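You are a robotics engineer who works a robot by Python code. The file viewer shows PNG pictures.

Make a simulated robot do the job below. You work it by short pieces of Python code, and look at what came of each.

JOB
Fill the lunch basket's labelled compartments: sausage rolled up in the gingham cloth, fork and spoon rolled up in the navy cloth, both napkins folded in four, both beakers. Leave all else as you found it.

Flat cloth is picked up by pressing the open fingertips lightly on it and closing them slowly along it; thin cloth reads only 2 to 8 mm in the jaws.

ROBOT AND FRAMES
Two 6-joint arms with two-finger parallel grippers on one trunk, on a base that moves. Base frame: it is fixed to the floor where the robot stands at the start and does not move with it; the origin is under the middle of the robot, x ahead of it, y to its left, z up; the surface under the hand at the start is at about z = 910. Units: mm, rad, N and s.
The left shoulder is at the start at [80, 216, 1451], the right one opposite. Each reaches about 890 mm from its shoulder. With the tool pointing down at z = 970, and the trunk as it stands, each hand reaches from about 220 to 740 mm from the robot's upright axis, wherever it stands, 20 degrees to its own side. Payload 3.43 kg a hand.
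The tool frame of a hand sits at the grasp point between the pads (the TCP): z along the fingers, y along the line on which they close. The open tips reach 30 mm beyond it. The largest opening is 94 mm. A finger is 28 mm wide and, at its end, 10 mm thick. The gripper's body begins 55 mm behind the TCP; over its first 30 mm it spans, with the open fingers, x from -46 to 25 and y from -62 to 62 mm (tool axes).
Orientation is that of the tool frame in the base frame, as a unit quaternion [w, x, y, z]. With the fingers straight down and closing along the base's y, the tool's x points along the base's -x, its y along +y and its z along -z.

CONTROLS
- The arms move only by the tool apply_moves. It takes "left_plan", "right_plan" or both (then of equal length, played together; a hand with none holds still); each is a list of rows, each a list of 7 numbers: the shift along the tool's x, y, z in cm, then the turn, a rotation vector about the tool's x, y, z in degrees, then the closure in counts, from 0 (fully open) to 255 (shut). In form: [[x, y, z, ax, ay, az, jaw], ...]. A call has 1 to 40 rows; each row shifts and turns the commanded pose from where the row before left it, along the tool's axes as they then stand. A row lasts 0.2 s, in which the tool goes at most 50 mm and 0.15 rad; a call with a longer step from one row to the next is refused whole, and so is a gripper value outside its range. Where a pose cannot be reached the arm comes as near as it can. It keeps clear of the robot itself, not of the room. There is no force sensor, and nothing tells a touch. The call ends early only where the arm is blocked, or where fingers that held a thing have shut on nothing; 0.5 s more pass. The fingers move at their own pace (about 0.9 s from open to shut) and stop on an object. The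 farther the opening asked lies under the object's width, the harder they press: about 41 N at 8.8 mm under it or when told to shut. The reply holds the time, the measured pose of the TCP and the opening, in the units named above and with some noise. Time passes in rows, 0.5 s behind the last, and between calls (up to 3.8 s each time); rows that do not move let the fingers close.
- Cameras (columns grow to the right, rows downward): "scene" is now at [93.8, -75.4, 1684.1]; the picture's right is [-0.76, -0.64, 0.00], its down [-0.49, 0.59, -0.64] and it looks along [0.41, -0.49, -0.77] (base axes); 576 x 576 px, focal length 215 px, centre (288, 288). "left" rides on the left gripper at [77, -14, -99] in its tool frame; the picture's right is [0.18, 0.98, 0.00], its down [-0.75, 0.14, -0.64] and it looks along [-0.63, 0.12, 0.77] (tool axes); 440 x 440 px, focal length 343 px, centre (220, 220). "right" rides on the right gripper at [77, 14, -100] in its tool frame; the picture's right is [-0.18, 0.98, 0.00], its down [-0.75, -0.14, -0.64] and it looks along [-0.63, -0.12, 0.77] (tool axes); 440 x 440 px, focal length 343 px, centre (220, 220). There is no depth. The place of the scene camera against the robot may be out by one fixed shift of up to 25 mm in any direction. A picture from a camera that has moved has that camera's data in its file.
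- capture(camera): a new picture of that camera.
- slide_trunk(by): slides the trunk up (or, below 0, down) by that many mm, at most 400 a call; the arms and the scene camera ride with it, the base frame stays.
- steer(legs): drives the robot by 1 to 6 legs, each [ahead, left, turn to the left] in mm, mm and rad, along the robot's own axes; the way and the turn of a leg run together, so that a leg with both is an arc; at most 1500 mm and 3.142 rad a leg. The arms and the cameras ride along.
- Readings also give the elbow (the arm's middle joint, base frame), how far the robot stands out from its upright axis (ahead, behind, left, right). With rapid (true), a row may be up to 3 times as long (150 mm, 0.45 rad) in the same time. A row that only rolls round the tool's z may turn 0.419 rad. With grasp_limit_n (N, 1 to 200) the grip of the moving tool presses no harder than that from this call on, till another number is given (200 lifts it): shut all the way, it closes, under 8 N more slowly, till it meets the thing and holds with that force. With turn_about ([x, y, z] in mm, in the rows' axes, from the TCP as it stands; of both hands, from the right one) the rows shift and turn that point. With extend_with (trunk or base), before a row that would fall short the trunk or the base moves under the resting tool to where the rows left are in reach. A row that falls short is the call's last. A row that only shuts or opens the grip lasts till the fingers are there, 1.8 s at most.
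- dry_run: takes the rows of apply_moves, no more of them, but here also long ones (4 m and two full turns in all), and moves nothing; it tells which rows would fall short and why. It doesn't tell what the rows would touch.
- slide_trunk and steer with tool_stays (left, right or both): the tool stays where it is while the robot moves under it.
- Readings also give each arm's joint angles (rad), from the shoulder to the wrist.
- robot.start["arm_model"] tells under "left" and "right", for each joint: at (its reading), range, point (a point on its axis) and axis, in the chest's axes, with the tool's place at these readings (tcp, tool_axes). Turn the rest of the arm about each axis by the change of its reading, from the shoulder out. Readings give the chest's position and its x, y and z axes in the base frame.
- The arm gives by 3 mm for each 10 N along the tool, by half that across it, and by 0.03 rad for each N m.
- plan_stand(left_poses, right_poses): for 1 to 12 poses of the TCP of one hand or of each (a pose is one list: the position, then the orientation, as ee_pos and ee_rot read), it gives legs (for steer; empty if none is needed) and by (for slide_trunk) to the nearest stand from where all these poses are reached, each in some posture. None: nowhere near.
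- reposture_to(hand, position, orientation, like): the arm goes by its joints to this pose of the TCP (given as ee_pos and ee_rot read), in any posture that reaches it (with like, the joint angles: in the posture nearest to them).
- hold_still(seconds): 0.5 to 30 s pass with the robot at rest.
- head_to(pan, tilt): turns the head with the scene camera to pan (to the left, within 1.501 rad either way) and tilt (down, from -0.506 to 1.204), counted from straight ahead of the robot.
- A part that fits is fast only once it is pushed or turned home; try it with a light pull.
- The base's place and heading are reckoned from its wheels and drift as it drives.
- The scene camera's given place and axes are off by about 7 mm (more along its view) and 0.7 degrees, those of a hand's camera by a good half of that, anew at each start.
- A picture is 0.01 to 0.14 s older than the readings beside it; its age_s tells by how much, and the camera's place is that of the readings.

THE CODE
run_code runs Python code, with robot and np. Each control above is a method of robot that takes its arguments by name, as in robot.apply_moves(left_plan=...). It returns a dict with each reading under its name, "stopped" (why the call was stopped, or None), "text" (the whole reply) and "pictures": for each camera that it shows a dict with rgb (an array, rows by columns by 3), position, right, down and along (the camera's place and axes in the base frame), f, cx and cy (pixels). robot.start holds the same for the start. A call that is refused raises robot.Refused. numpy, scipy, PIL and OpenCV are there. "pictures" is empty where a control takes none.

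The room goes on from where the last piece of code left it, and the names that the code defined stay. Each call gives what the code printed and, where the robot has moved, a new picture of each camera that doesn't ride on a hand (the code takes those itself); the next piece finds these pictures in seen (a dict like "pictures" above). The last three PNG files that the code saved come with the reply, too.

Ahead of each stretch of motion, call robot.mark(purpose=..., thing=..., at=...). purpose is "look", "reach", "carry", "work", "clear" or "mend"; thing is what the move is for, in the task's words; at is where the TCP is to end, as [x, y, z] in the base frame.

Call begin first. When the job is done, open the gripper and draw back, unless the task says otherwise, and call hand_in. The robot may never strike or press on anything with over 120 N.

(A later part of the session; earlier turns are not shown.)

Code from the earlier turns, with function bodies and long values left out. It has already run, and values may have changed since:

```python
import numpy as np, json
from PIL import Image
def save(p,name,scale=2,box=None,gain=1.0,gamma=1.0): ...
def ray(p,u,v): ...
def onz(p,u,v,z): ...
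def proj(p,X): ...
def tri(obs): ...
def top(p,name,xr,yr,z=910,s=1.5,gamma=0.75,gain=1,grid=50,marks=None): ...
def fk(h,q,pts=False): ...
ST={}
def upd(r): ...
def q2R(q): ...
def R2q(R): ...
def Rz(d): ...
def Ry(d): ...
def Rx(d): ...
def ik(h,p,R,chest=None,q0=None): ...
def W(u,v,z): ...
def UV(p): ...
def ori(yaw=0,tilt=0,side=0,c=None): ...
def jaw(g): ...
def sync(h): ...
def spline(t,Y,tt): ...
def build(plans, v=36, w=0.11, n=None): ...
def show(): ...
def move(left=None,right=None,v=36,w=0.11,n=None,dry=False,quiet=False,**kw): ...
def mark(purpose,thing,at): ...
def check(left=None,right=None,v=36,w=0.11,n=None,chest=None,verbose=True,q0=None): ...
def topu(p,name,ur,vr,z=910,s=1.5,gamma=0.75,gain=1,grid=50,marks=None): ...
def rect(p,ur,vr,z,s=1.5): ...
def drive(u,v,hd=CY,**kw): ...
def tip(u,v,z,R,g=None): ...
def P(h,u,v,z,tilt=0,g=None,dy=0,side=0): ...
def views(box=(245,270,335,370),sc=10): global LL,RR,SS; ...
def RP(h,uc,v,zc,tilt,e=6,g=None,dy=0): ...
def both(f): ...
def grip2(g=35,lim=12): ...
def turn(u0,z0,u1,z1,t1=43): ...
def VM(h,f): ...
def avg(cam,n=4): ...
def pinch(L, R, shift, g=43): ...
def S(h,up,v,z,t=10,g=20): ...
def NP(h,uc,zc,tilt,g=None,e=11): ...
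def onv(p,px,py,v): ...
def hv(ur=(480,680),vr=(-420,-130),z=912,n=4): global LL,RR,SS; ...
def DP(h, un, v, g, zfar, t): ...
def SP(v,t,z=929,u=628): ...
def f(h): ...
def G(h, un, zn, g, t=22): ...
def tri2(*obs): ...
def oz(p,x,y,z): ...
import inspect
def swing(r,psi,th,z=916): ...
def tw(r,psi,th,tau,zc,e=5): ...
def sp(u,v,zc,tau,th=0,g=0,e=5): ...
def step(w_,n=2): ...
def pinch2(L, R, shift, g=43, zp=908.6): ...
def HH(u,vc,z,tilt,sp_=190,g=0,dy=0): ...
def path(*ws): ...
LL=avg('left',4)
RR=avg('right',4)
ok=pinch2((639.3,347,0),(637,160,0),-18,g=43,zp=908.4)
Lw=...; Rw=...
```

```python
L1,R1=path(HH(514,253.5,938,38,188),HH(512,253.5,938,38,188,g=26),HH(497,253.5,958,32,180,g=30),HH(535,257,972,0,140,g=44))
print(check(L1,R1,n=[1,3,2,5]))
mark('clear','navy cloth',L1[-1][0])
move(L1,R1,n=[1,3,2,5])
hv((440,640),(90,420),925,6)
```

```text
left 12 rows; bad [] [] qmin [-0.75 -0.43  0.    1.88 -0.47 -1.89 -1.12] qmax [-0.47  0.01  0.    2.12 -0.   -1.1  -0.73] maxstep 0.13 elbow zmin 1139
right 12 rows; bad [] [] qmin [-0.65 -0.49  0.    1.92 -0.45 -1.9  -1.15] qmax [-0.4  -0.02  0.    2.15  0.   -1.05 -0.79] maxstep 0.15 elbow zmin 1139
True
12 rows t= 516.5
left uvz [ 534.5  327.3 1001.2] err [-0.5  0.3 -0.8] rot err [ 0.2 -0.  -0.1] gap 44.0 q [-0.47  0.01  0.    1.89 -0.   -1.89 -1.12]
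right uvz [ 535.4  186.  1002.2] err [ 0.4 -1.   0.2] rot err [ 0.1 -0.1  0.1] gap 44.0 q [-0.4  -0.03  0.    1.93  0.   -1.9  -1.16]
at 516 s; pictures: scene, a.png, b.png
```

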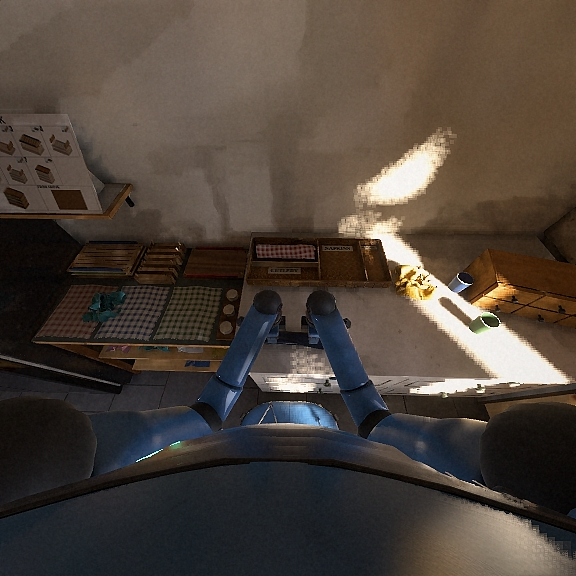

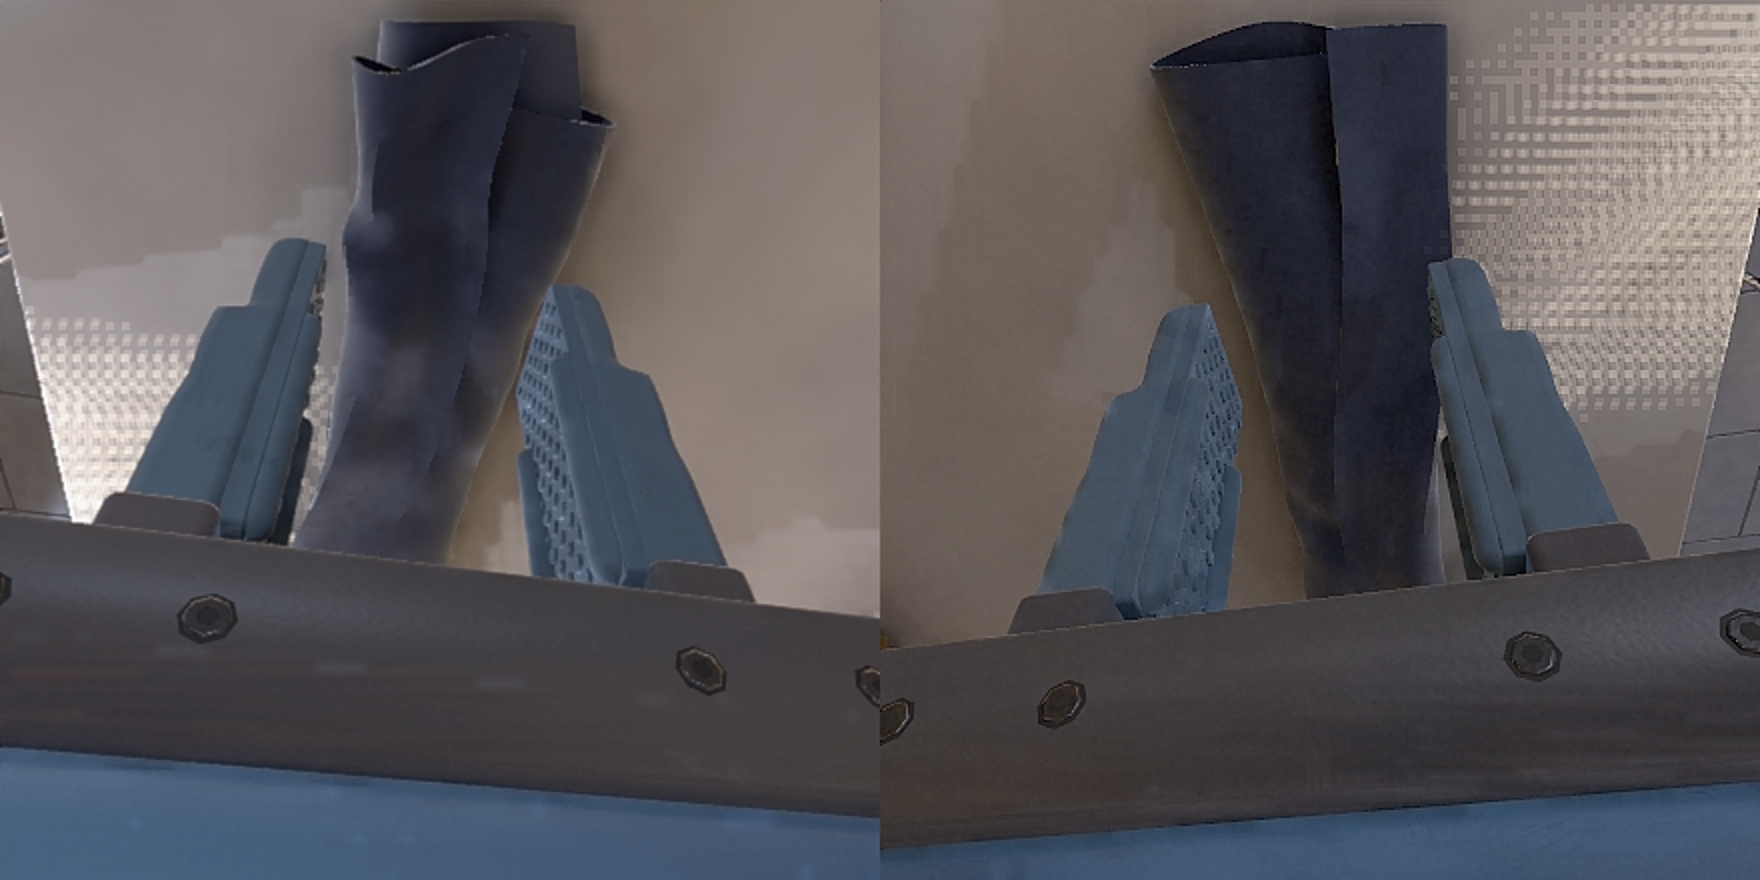

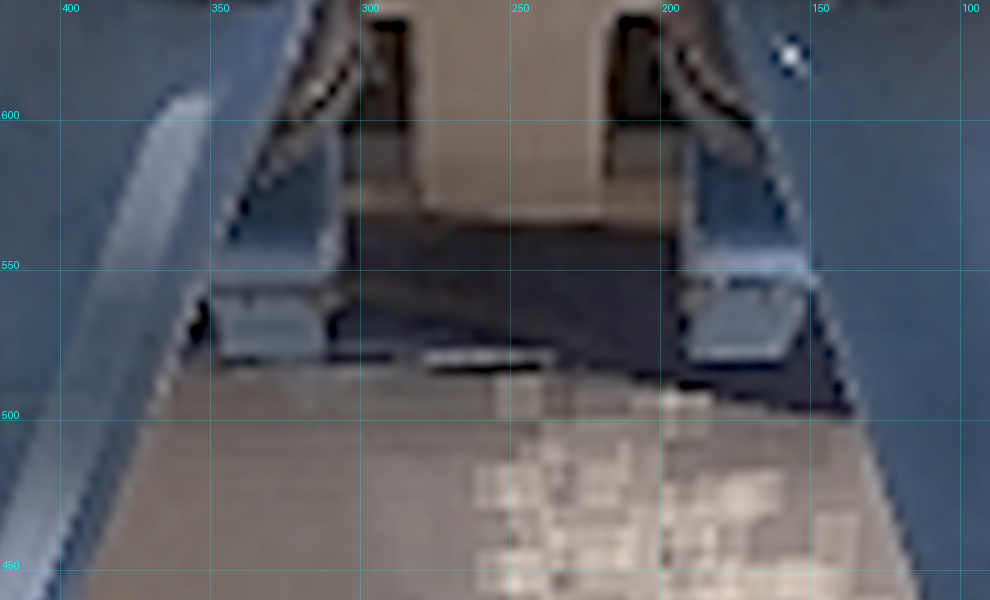

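```python
LL=avg('left',10);RR=avg('right',10)
topu(LL,'a.png',(480,600),(200,390),z=934,s=5.5,gamma=.5,gain=1.3,grid=20)
topu(RR,'b.png',(480,600),(120,310),z=930,s=5.5,gamma=.5,gain=1.3,grid=20)
A=np.hstack([(np.clip(LL['rgb'][0:100,160:320]/255*1.4,0,1)**.5*255).astype(np.uint8),(np.clip(RR['rgb'][0:100,125:295]/255*1.4,0,1)**.5*255).astype(np.uint8)])
Image.fromarray(A).resize((A.shape[1]*5,A.shape[0]*5),Image.BICUBIC).save('c.png')
```

```text
at 516 s; pictures: a.png, b.png, c.png
```

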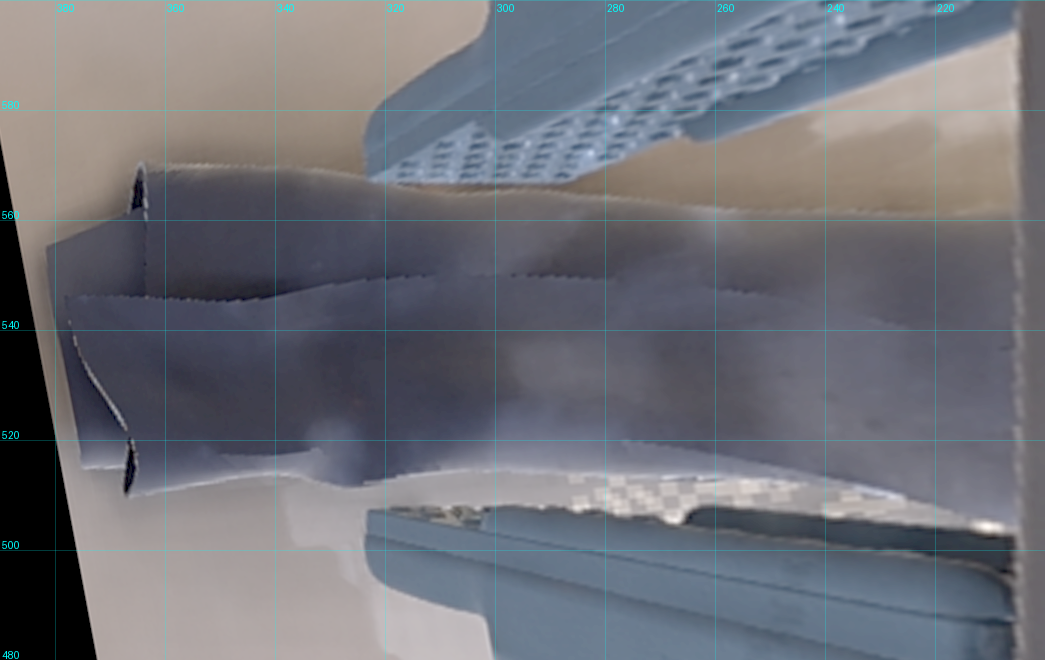

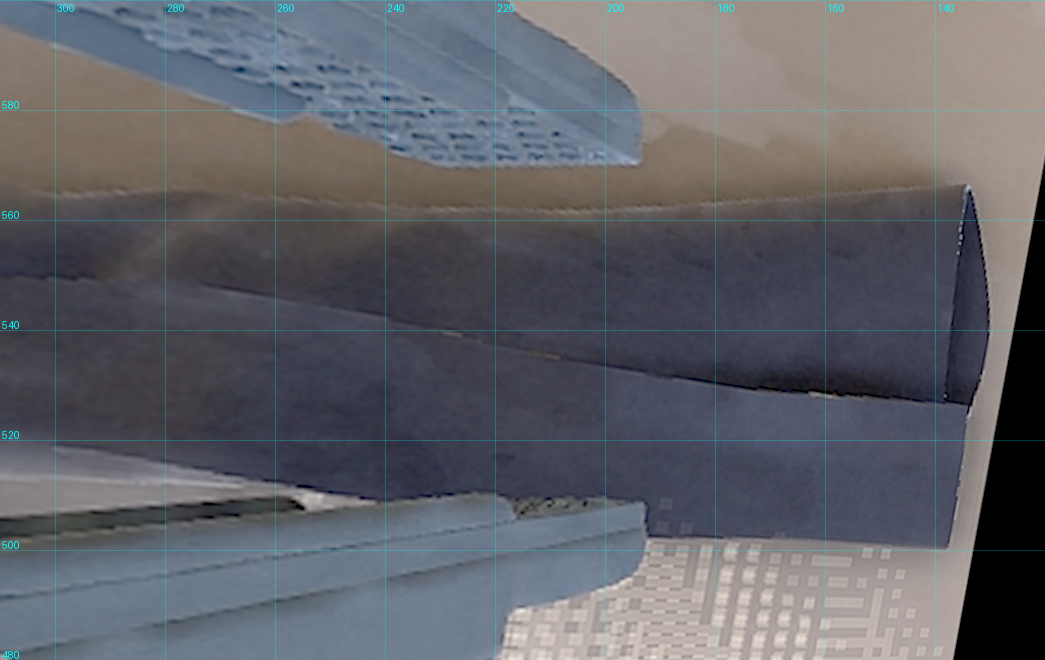

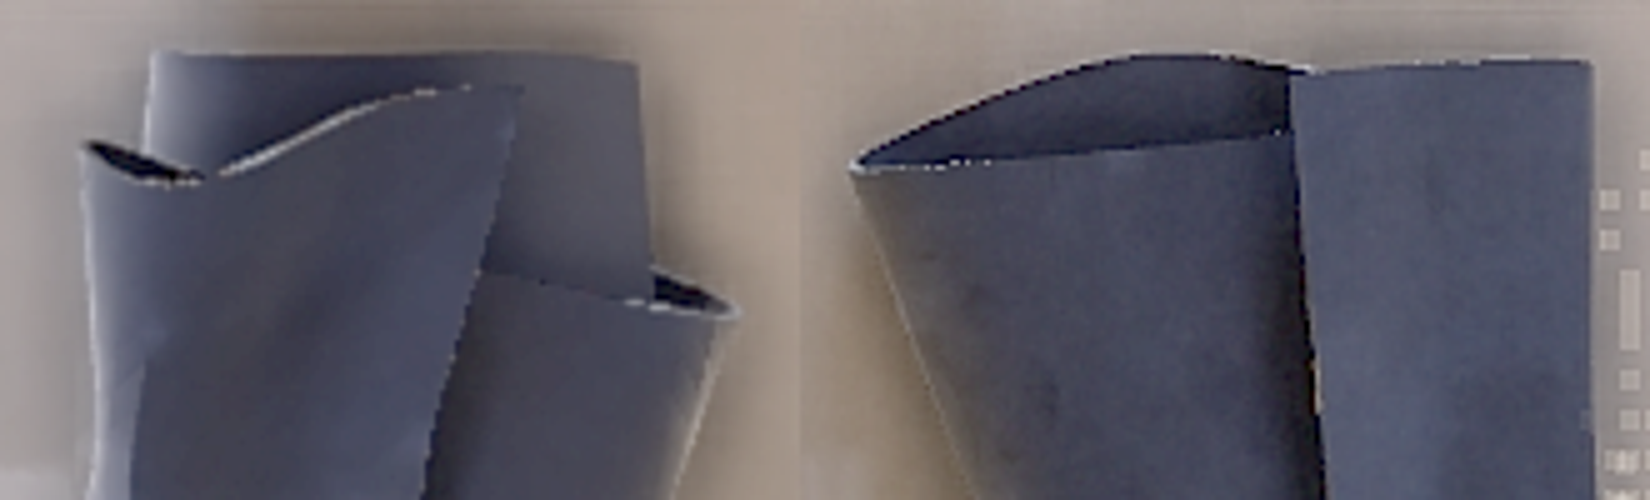

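```python
L0,R0=LL,RR
def SC(h,ue,v,ze,t,g):
    tt=np.radians(t); return P(h,ue-g/2*np.cos(tt),v,ze-g/2*np.sin(tt),t,g)
Lw=[SC('left',572,325,948,-14,44)];Rw=[SC('right',562,190,946,-14,44)]
print(check(Lw,Rw))
mark('work','navy cloth',Lw[-1][0])
move(Lw,Rw,v=15)
LL=avg('left',10);RR=avg('right',10)
topu(LL,'a.png',(480,600),(200,390),z=934,s=5.5,gamma=.5,gain=1.3,grid=20)
topu(RR,'b.png',(480,600),(120,310),z=930,s=5.5,gamma=.5,gain=1.3,grid=20)
for p in (L0,LL,R0,RR): print(UV(np.array(p['position'])).round(1))
```

```text
left 3 rows; bad [] [] qmin [-0.47  0.01  0.    1.59 -0.   -2.   -1.16] qmax [-0.4   0.18  0.    1.89  0.1  -1.9  -1.12] maxstep 0.12 elbow zmin 1141
right 3 rows; bad [] [] qmin [-0.4  -0.03  0.    1.66  0.   -2.01 -1.18] qmax [-0.34  0.12  0.    1.92  0.09 -1.9  -1.15] maxstep 0.11 elbow zmin 1140
True
3 rows t= 517.5
left uvz [557.6 325.2 982.2] err [-0.3  0.2 -0.2] rot err [ 0.5  0.1 -0.2] gap 44.0 q [-0.4   0.18  0.    1.59  0.09 -2.   -1.16]
right uvz [548.2 190.  980.9] err [0.3 0.  0.5] rot err [ 0.3 -0.3  0.2] gap 44.0 q [-0.34  0.12  0.    1.67  0.1  -2.01 -1.18]
[ 522.4  401.3 1101.3]
[ 570.7  398.7 1082.5]
[ 522.3  106.1 1101.9]
[ 559.3  110.  1080.4]
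at 517 s; pictures: scene, a.png, b.png
```

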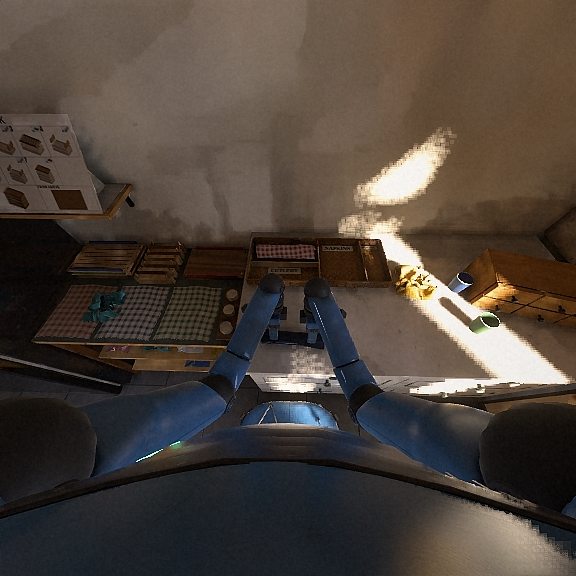

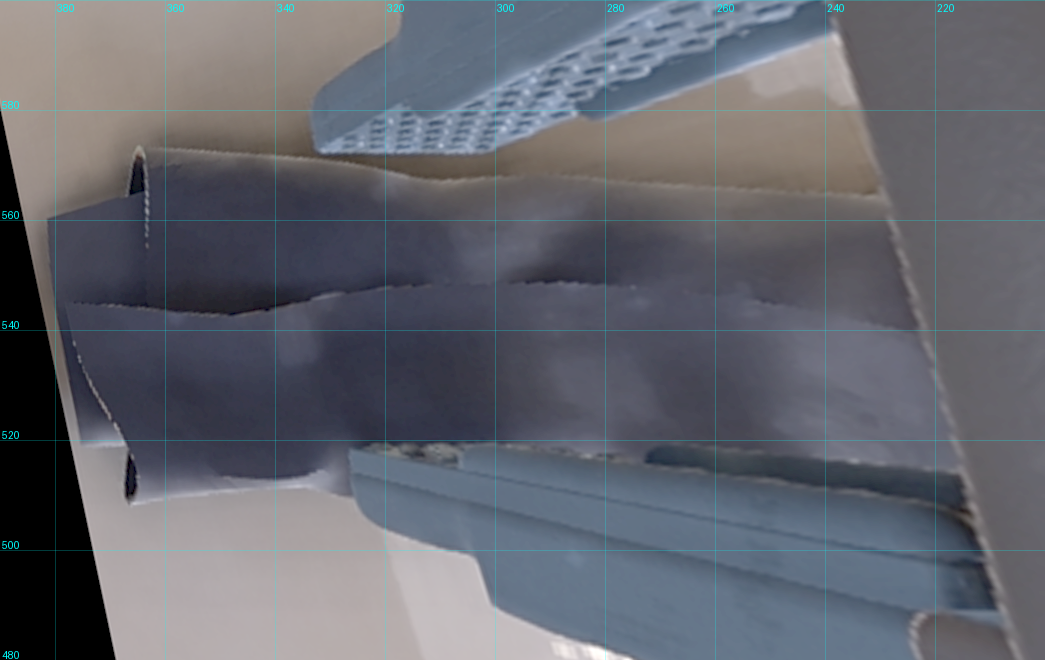

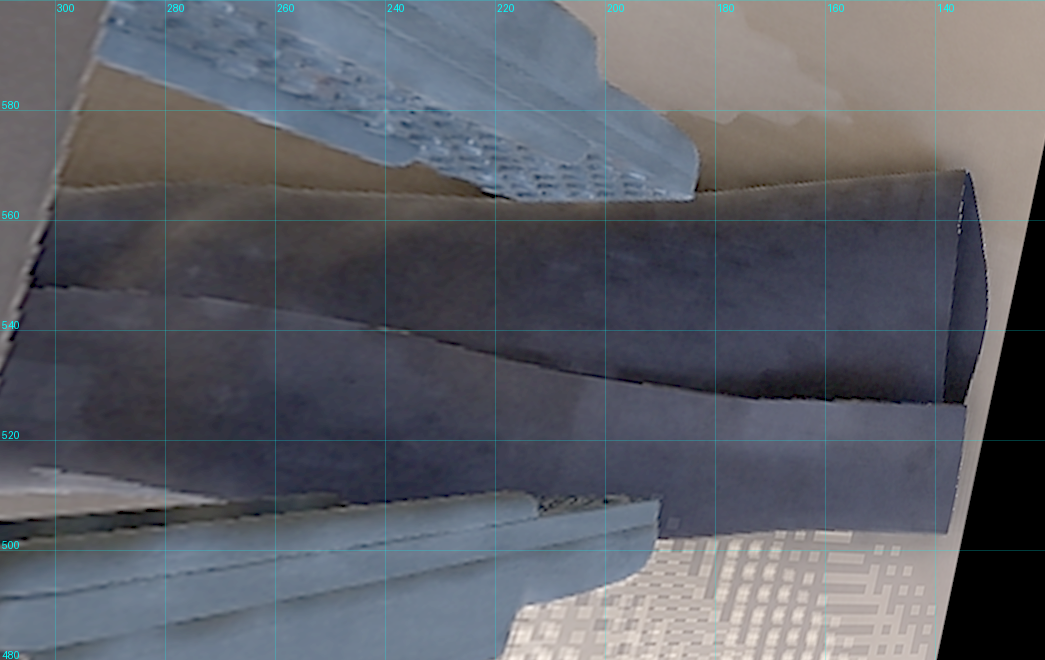

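```python
Lw=[SC('left',562,342,944,-8,58),SC('left',553,342,938,-6,58),SC('left',527,342,937.8,-6,58),SC('left',506,342,931,-6,58),SC('left',487,342,917,-6,58)]
Rw=[SC('right',548,175,941,-8,58),SC('right',537,174,932.8,-6,58),SC('right',512,174,931,-6,58),SC('right',494,174,922,-6,58),SC('right',475,174,915,-6,58)]
print(check(Lw,Rw,v=12))
move(Lw[:3],Rw[:3],v=12)
hv((440,640),(90,420),925,6)
```

```text
left 12 rows; bad [] [] qmin [-0.5  -0.15  0.    1.59  0.04 -2.   -1.18] qmax [-0.39  0.18  0.    1.89  0.1  -1.83 -1.08] maxstep 0.06 elbow zmin 1139
right 12 rows; bad [] [] qmin [-0.45 -0.22  0.    1.66  0.04 -2.01 -1.19] qmax [-0.34  0.12  0.    1.94  0.09 -1.81 -1.09] maxstep 0.06 elbow zmin 1139
True
8 rows t= 519.5
left uvz [500.7 342.3 970. ] err [-0.6  0.3 -0.7] rot err [ 0.4 -0.2 -0.2] gap 58.1 q [-0.44 -0.05  0.    1.85  0.04 -1.89 -1.14]
right uvz [486.7 173.9 965.3] err [ 0.4 -0.1  1.4] rot err [ 0.2 -0.3  0.2] gap 57.7 q [-0.4  -0.13  0.    1.91  0.04 -1.87 -1.15]
at 520 s; pictures: scene, a.png, b.png
```

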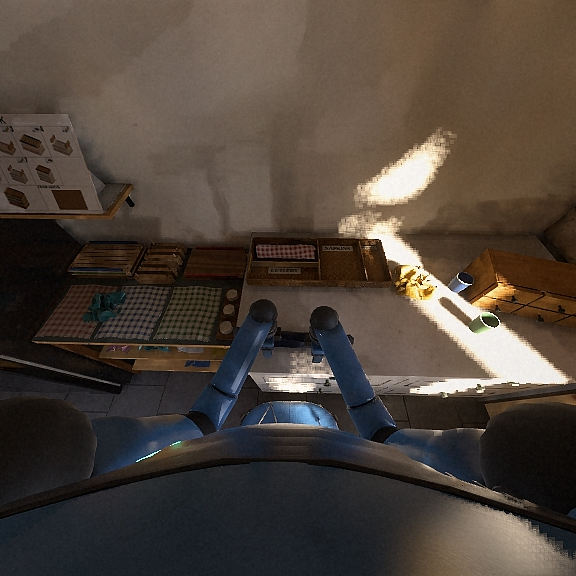

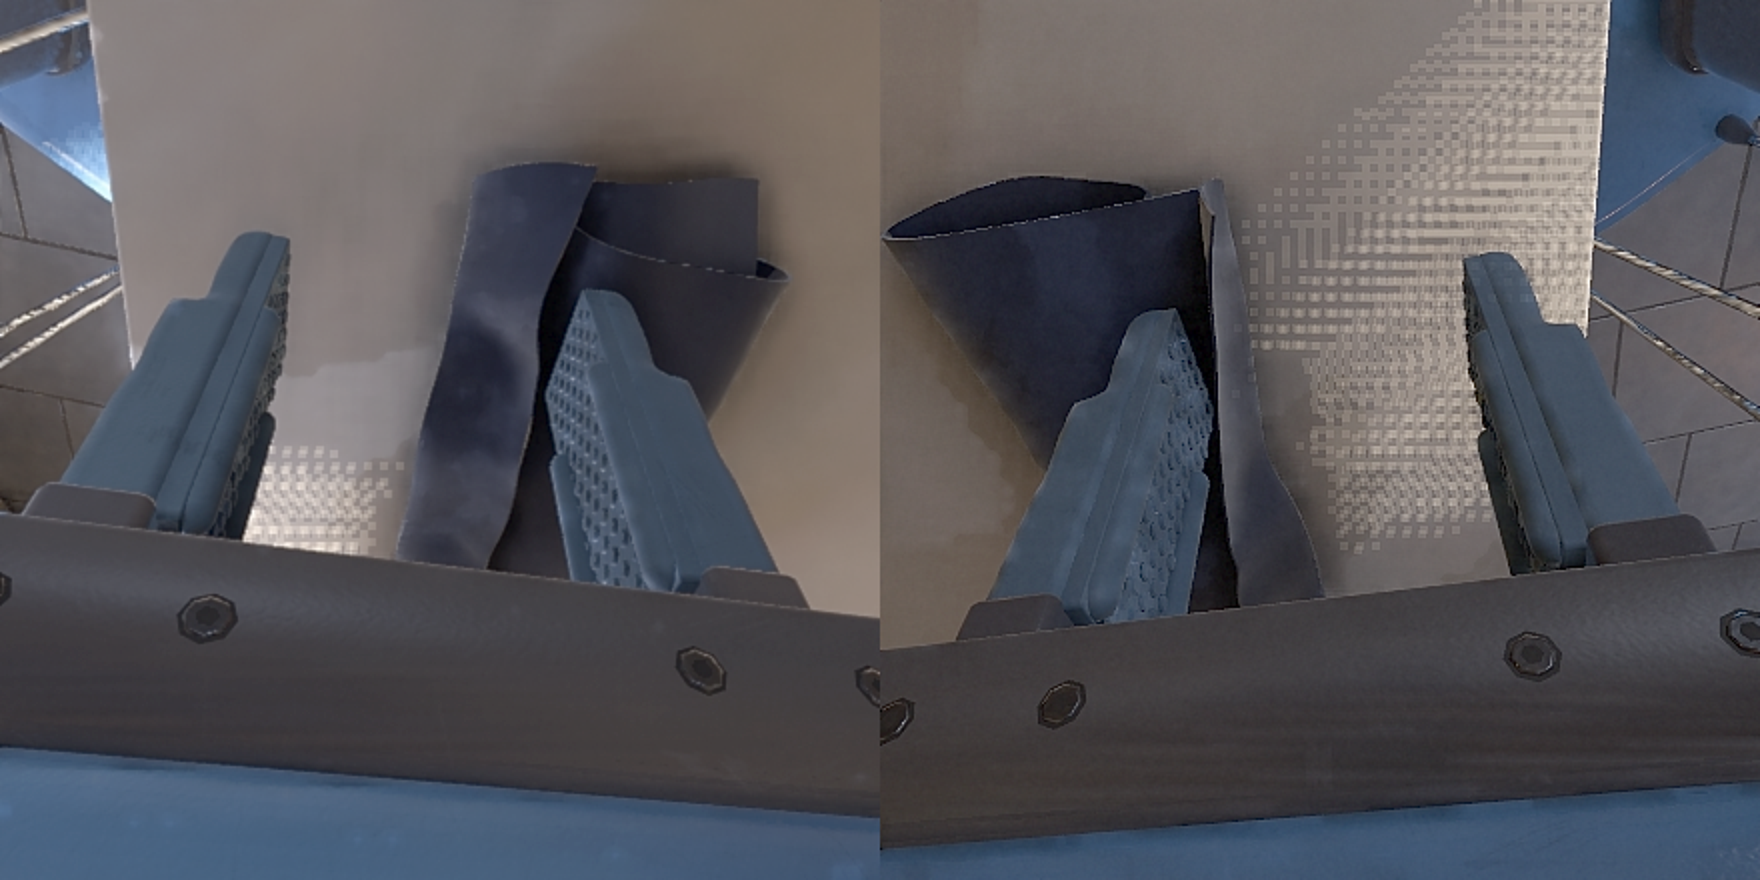

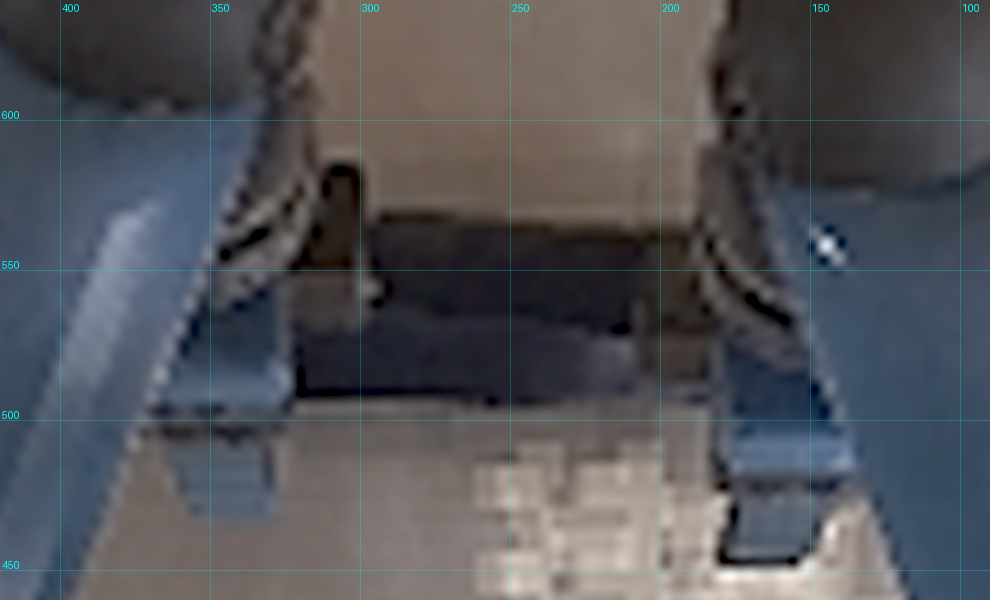

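```python
Lw=[SC('left',508,342,935,-6,58),SC('left',494,342,926,-6,58),SC('left',483,342,916,-6,58)]
Rw=[SC('right',497,174,926,-6,58),SC('right',484,174,919,-6,58),SC('right',472,174,914,-6,58)]
move(Lw,Rw,v=12)
hv((440,640),(90,420),920,6)
```

```text
6 rows t= 521.2
left uvz [455.9 342.2 948. ] err [-1.4  0.2 -0.9] rot err [ 0.5 -0.2 -0.2] gap 58.1 q [-0.51 -0.17  0.    1.89  0.04 -1.82 -1.07]
right uvz [446.3 173.4 947.9] err [ 0.  -0.6  1. ] rot err [ 0.2 -0.3  0.2] gap 57.7 q [-0.46 -0.23  0.    1.95  0.05 -1.81 -1.09]
at 521 s; pictures: scene, a.png, b.png
```

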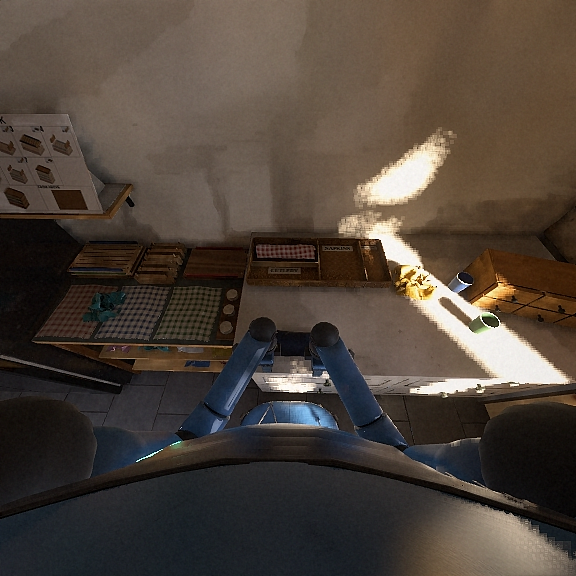

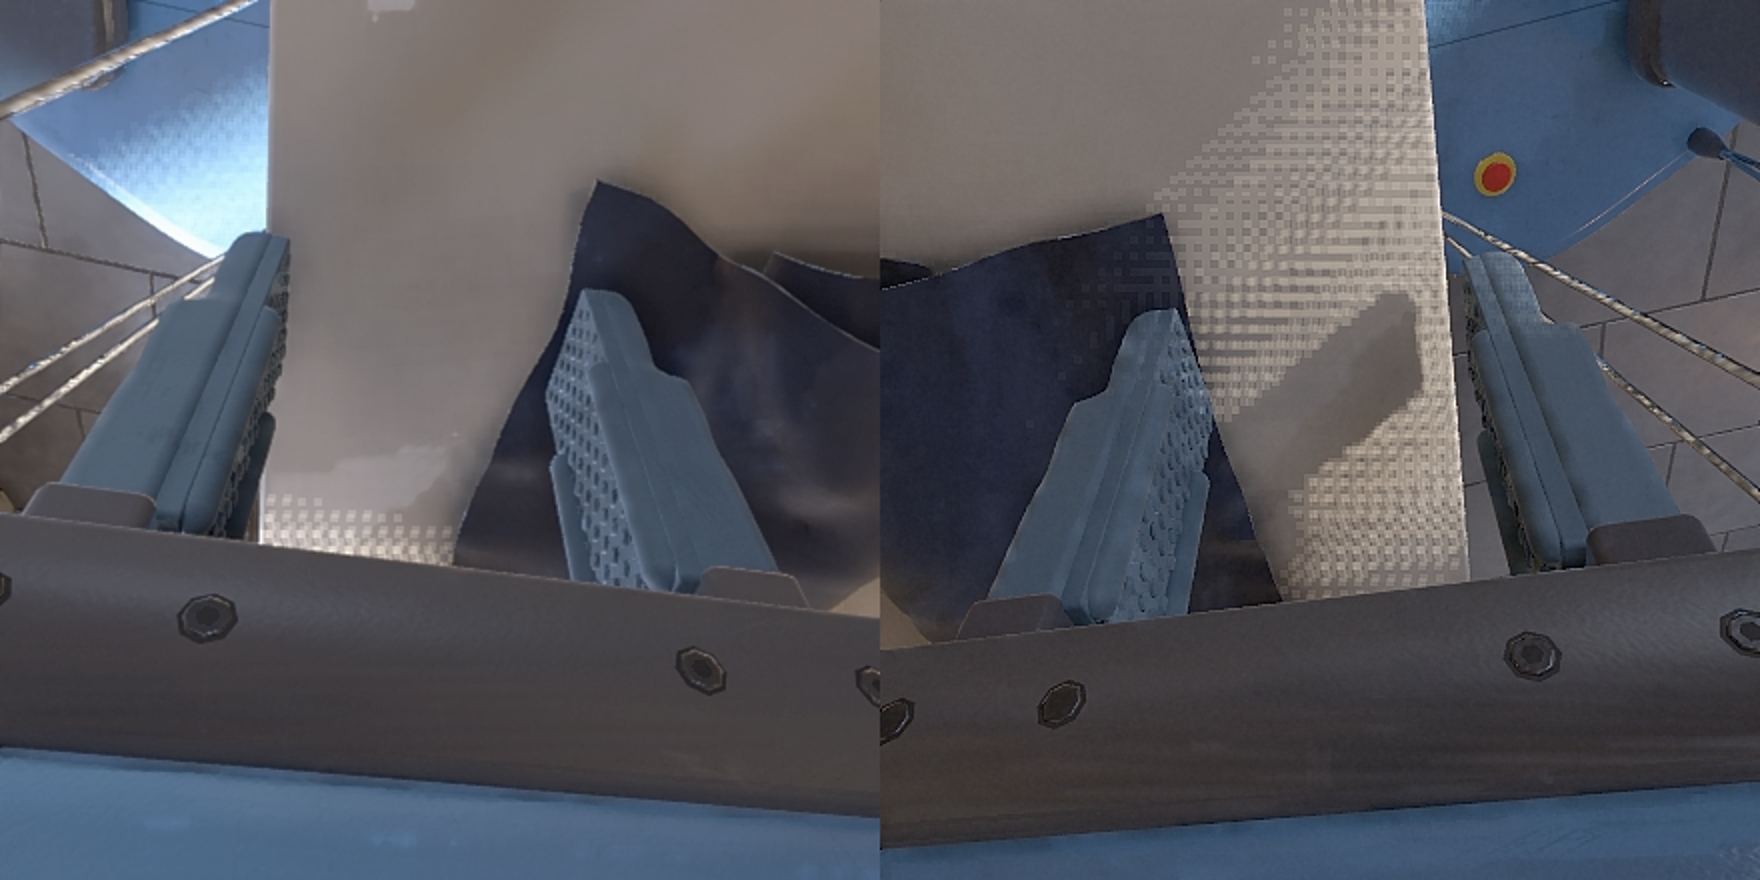

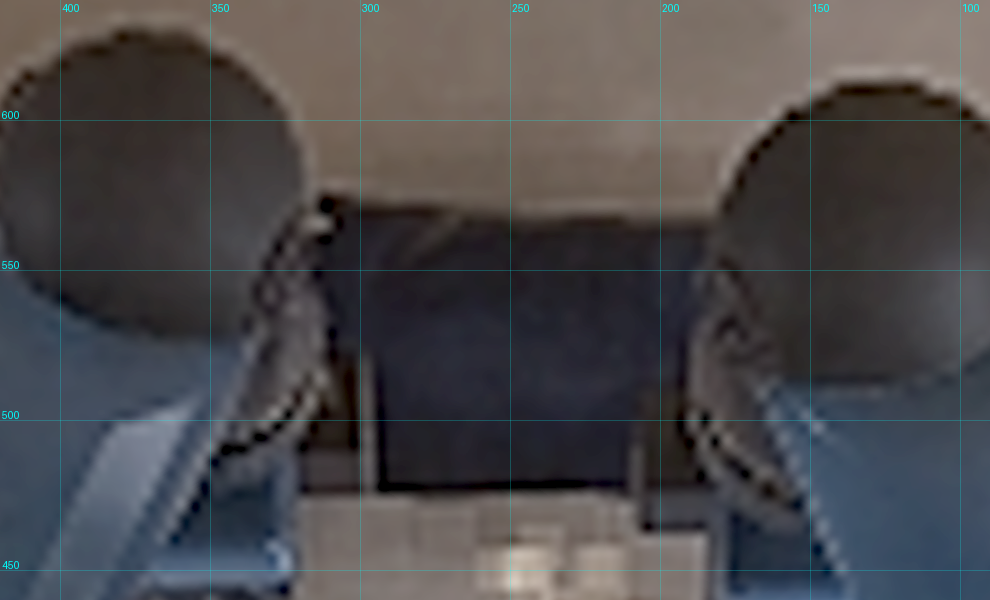

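```python
Lw=[P('left',470,338,945,-4,58),P('left',538,297,965,0,56)]
Rw=[P('right',460,165,945,-4,58),P('right',545,90,975,0,58)]
mark('reach','fork and spoon',W(538,296,943))
move(Lw,Rw,v=[18,30])
LL=avg('left',10);RR=avg('right',10);SS=avg('scene',8)
topu(LL,'a.png',(460,600),(190,390),z=932,s=5,gamma=.5,gain=1.3,grid=20)
topu(SS,'b.png',(440,640),(90,420),z=920,s=3,gamma=.6,grid=50)
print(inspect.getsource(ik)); print(ST['chest position'])
for dz in (0,-60,-100,-150):
    for t in (10,16,22,28):
        ch=np.array(ST['chest position'])+[0,0,dz]
        ws=[P('left',600,300,990,6,0),P('left',800,325,1010,t,0),P('left',878,330,965,t,0),P('left',845,330,923,t,0)]
        print(dz,t,check(ws,None,chest=ch,verbose=False),end=' | ')
    print()
```

```text
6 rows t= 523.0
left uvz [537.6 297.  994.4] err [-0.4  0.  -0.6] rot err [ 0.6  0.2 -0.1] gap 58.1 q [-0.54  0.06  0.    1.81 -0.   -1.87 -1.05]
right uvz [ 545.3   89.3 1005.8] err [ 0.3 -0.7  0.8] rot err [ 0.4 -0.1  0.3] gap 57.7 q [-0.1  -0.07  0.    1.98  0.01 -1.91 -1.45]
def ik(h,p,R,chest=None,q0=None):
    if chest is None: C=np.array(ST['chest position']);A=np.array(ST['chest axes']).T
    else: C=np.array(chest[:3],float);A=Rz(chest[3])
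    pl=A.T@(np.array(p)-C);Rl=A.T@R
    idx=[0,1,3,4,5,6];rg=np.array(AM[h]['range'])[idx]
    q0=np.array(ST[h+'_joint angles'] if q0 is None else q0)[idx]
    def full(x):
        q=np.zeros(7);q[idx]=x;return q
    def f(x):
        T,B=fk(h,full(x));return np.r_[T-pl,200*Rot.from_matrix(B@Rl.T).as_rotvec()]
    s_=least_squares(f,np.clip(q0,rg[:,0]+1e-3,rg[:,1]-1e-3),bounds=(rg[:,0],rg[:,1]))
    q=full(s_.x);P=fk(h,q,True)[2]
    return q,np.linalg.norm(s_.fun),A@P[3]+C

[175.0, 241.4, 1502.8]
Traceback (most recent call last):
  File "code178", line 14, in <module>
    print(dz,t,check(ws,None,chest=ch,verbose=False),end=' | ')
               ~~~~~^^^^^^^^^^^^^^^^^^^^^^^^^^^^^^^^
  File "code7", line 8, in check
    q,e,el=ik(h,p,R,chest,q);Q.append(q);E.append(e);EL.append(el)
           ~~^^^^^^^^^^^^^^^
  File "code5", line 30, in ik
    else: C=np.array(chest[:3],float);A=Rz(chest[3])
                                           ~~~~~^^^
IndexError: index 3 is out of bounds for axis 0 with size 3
at 523 s; pictures: scene, a.png, b.png
```

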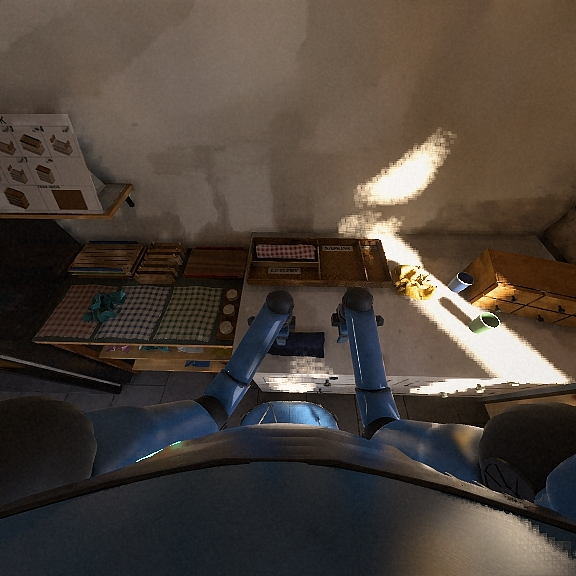

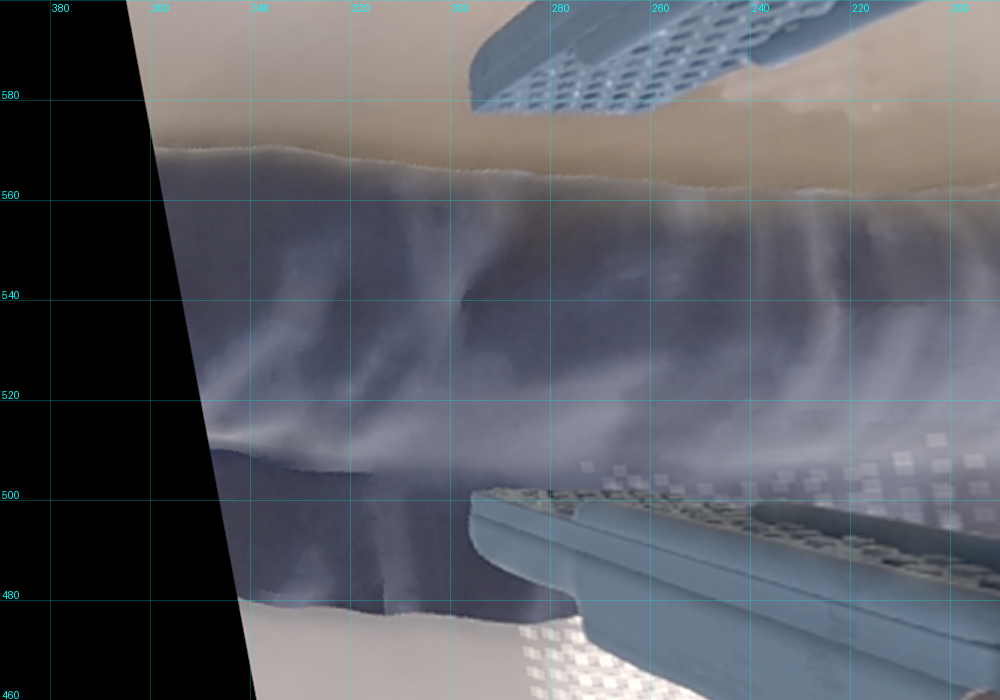

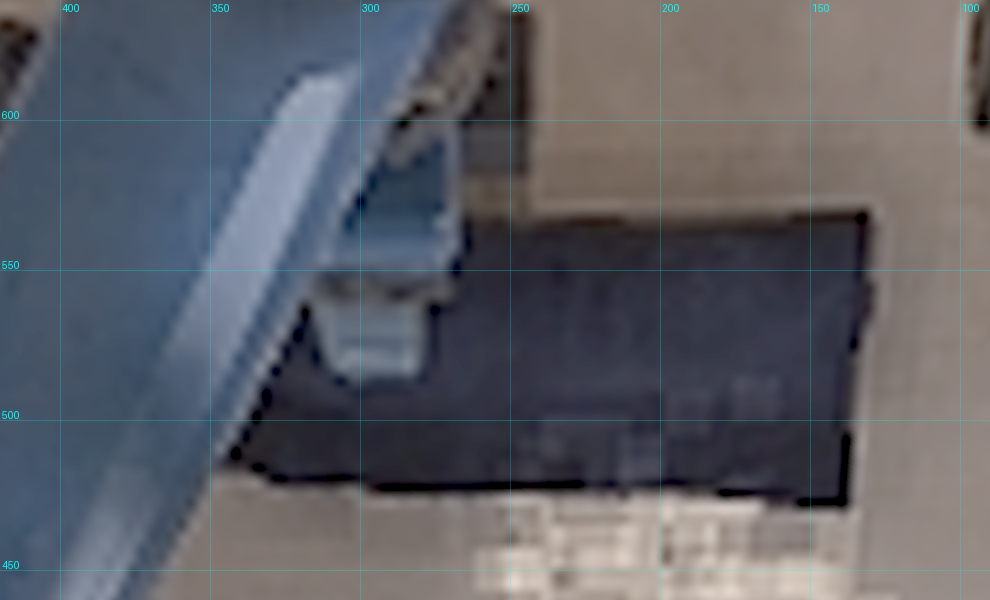

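```python
x_,y_,th_=ST['robot x, y, heading']
for dz in (0,-60,-100,-150):
    for t in (10,16,22,28):
        ch=list(np.array(ST['chest position'])+[0,0,dz])+[np.degrees(th_)]
        ws=[P('left',600,300,975,8,0),P('left',800,325,1000,t,0),P('left',878,330,965,t,0),P('left',845,330,923,t,0)]
        print(dz,t,check(ws,None,chest=ch,verbose=False),end=' | ')
    print()
move([P('left',540,296,930,0,63),P('left',540,296,913,0,63)],None,v=[18,9],quiet=True)
move([P('left',540,296,913,0,40),P('left',540,296,913,0,22)],None,n=[3,4],grasp_limit_n=10)
LL=avg('left',6);save(LL,'a.png',2,gamma=.55,gain=1.2)
```

```text
0 10 False | 0 16 False | 0 22 True | 0 28 True | 
-60 10 False | -60 16 False | -60 22 False | -60 28 False | 
-100 10 False | -100 16 False | -100 22 False | -100 28 False | 
-150 10 False | -150 16 False | -150 22 False | -150 28 False | 
7 rows t= 527.8
left uvz [539.5 296.5 942. ] err [-0.5  0.5 -1. ] rot err [ 0.5 -0.2 -0.1] gap 21.5 q [-0.54  0.04  0.    1.66 -0.01 -1.7  -1.05]
right uvz [ 545.4   89.2 1005.5] err [ 0.4 -0.8  0.5] rot err [ 0.4 -0.1  0.1] gap 57.7 q [-0.1  -0.07  0.    1.98  0.01 -1.91 -1.45]
at 528 s; pictures: scene, a.png
```

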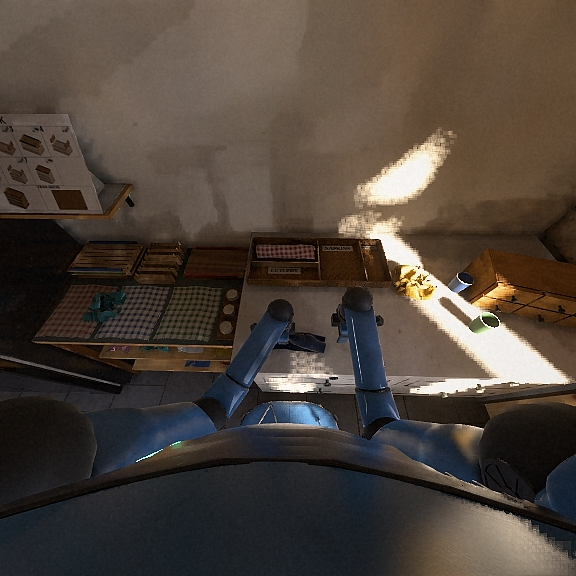

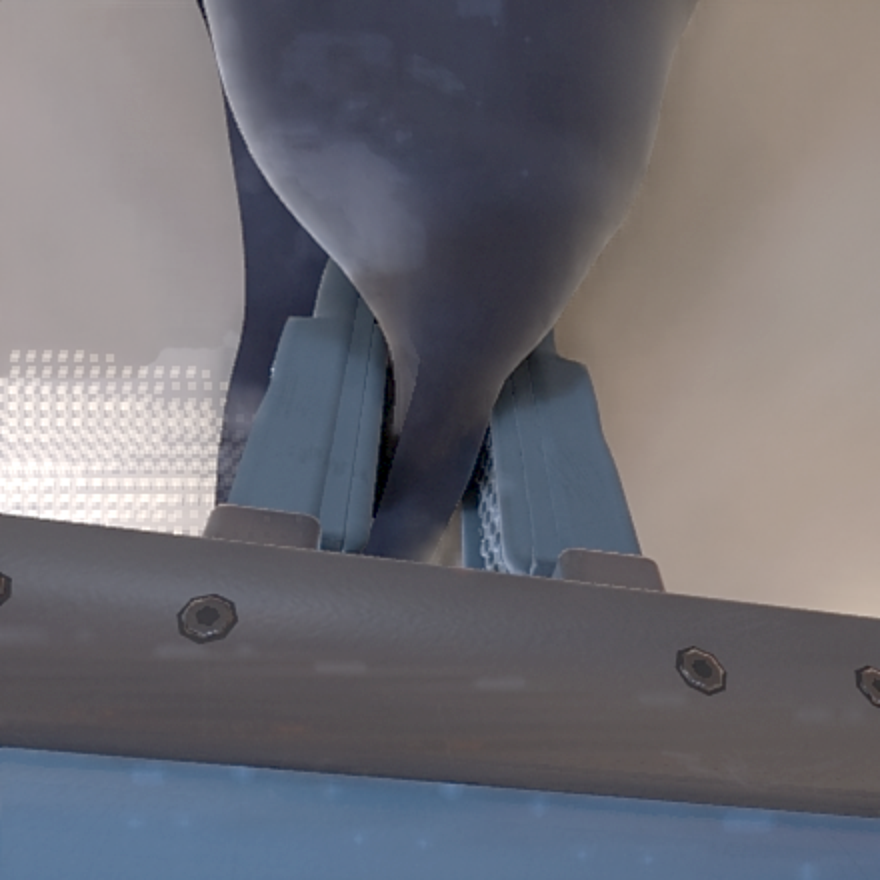

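```python
move([P('left',540,296,913,0,0)],None,n=[2],grasp_limit_n=20)
g_=ST['left_finger_gap']
Lw=[P('left',543,297,935,1,0),P('left',610,305,980,10,0),P('left',780,322,1003,21,0),P('left',872,330,985,23,0)]
Rw=[P('right',548,90,975,0,58),P('right',570,92,978,4,58),P('right',640,100,985,12,58),P('right',690,105,990,18,58)]
print(g_,check(Lw,None,v=30))
if 17<g_<26:
    mark('carry','fork and spoon rolled in the navy cloth',W(835,330,951))
    move(Lw,None,v=[12,30,36,22])
SS=avg('scene',8);LL=avg('left',6)
save(SS,'b.png',6,(230,225,370,320),gamma=.6,gain=1.2)
save(LL,'a.png',2,gamma=.55,gain=1.2)
```

```text
2 rows t= 528.7
left uvz [539.6 296.7 942.3] err [-0.4  0.7 -0.7] rot err [ 0.4 -0.3 -0.1] gap 18.5 q [-0.54  0.04  0.    1.66 -0.01 -1.7  -1.05]
right uvz [ 545.4   89.3 1005.6] err [ 0.4 -0.7  0.6] rot err [ 0.4 -0.1  0.1] gap 57.7 q [-0.1  -0.07  0.    1.98  0.01 -1.91 -1.45]
left 14 rows; bad [] [] qmin [-0.53  0.04  0.    0.78 -0.11 -1.77 -1.28] qmax [-0.28  0.73  0.    1.78  0.   -1.12 -1.05] maxstep 0.16 elbow zmin 1143
18.5 True
15 rows t= 532.3
left uvz [ 860.6  329.5 1012. ] err [ 0.3 -0.5 -0.6] rot err [0.6 0.1 0.1] gap 18.5 q [-0.28  0.74  0.    0.77 -0.12 -1.13 -1.28]
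right uvz [ 545.6   89.3 1005.5] err [ 0.6 -0.7  0.5] rot err [ 0.4 -0.1  0.1] gap 57.7 q [-0.1  -0.07  0.    1.98  0.01 -1.91 -1.45]
at 533 s; pictures: scene, b.png, a.png
```

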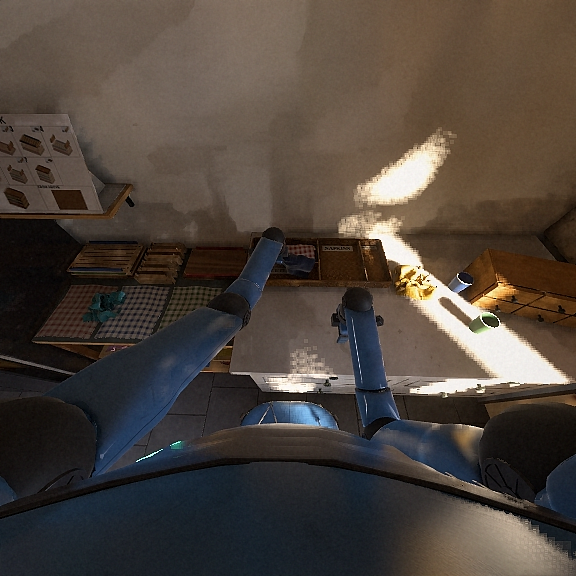

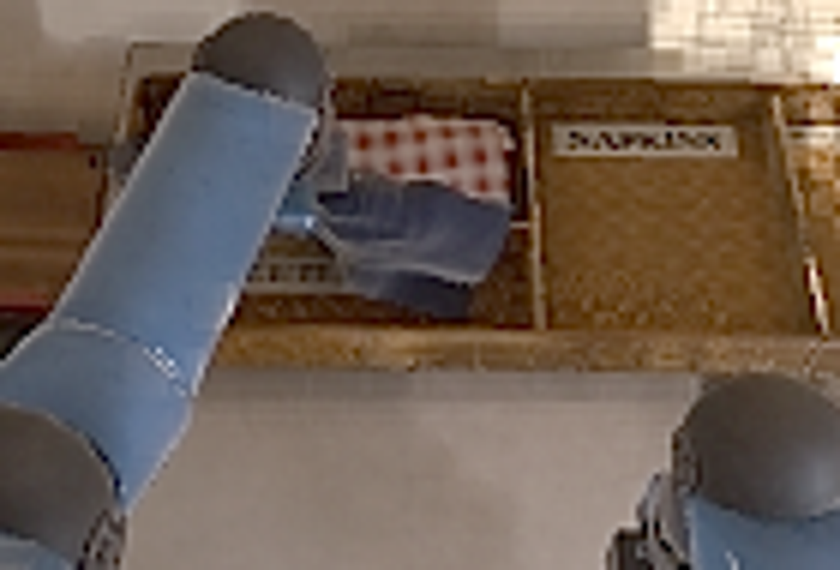

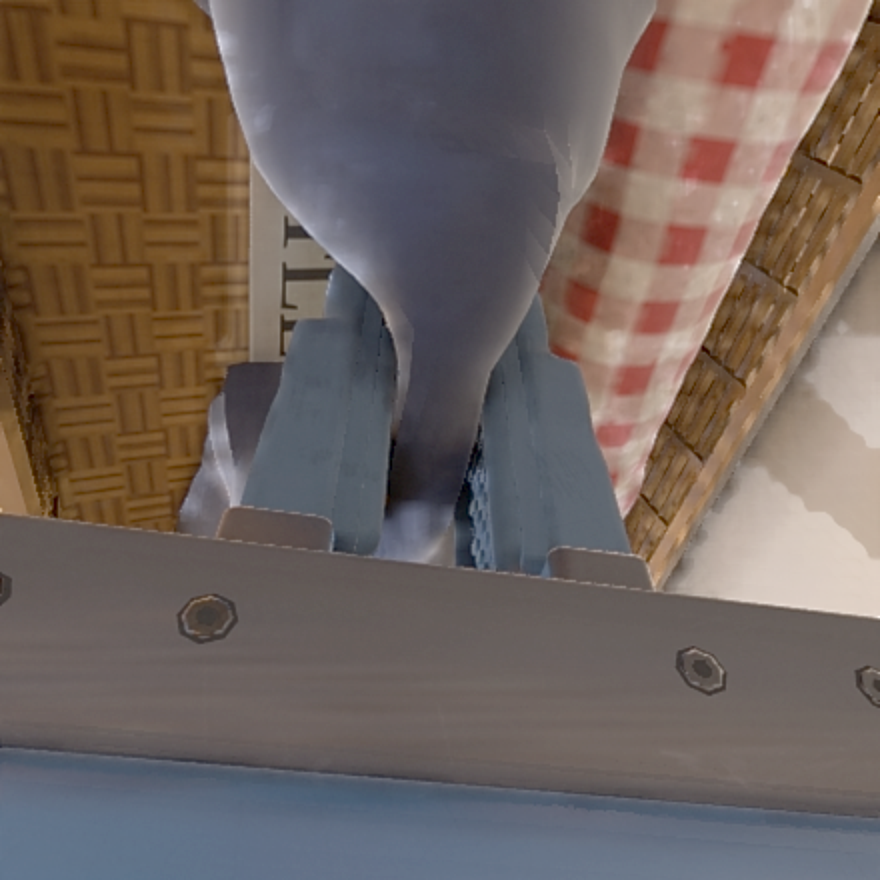

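```python
x,y=230+465/6,225+316/6
for z in (930,940,950,960): print(oz(SS,x,y,z))
print(tri2((SS,x,y),(LL,230/2,364/2)))
print('far right end',[oz(SS,230+510/6,225+205/6,z) for z in (970,990)],'near right top',[oz(SS,230+485/6,225+283/6,z) for z in (970,990)])
print('divider top',oz(SS,230+520/6,225+228/6,950),'front rim',oz(SS,230+450/6,225+335/6,950),'right divider',oz(SS,230+537/6,225+280/6,950))
```

```text
[824.5 186.9 930. ]
[817.4 187.9 940. ]
[810.2 188.9 950. ]
[803.1 189.8 960. ]
(array([873. , 192. , 828.9]), array([23.8, 23.8]))
far right end [array([900.1, 153.4, 970. ]), array([883.1, 156.4, 990. ])] near right top [array([825.8, 175.3, 970. ]), array([810.7, 177.7, 990. ])]
divider top [894.2 143.9 950. ] front rim [793.1 200.3 950. ] right divider [844.3 133.8 950. ]
at 533 s; pictures: none, as the robot has not moved
```

```python
Lw=[P('left',876,330,957,23,0),P('left',864,330,938,21,0),P('left',849,330,924,18,0)]
print(check(Lw,None,v=9))
move(Lw,None,v=[12,9,7])
SS=avg('scene',8);LL=avg('left',6)
save(SS,'b.png',6,(230,225,370,320),gamma=.6,gain=1.2)
save(LL,'a.png',2,gamma=.55,gain=1.2)
```

```text
left 10 rows; bad [] [] qmin [-0.28  0.73  0.    0.43 -0.12 -1.12 -1.28] qmax [-0.28  0.82  0.    0.78 -0.1  -0.94 -1.26] maxstep 0.07 elbow zmin 1257
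True
9 rows t= 534.7
left uvz [839.8 329.1 951.7] err [ 0.  -0.9 -0.8] rot err [0.6 0.  0.1] gap 18.5 q [-0.28  0.83  0.    0.4  -0.11 -0.94 -1.25]
right uvz [ 545.5   89.3 1005.5] err [ 0.5 -0.7  0.5] rot err [ 0.4 -0.1  0.1] gap 57.7 q [-0.1  -0.07  0.    1.98  0.01 -1.91 -1.45]
at 535 s; pictures: scene, b.png, a.png
```

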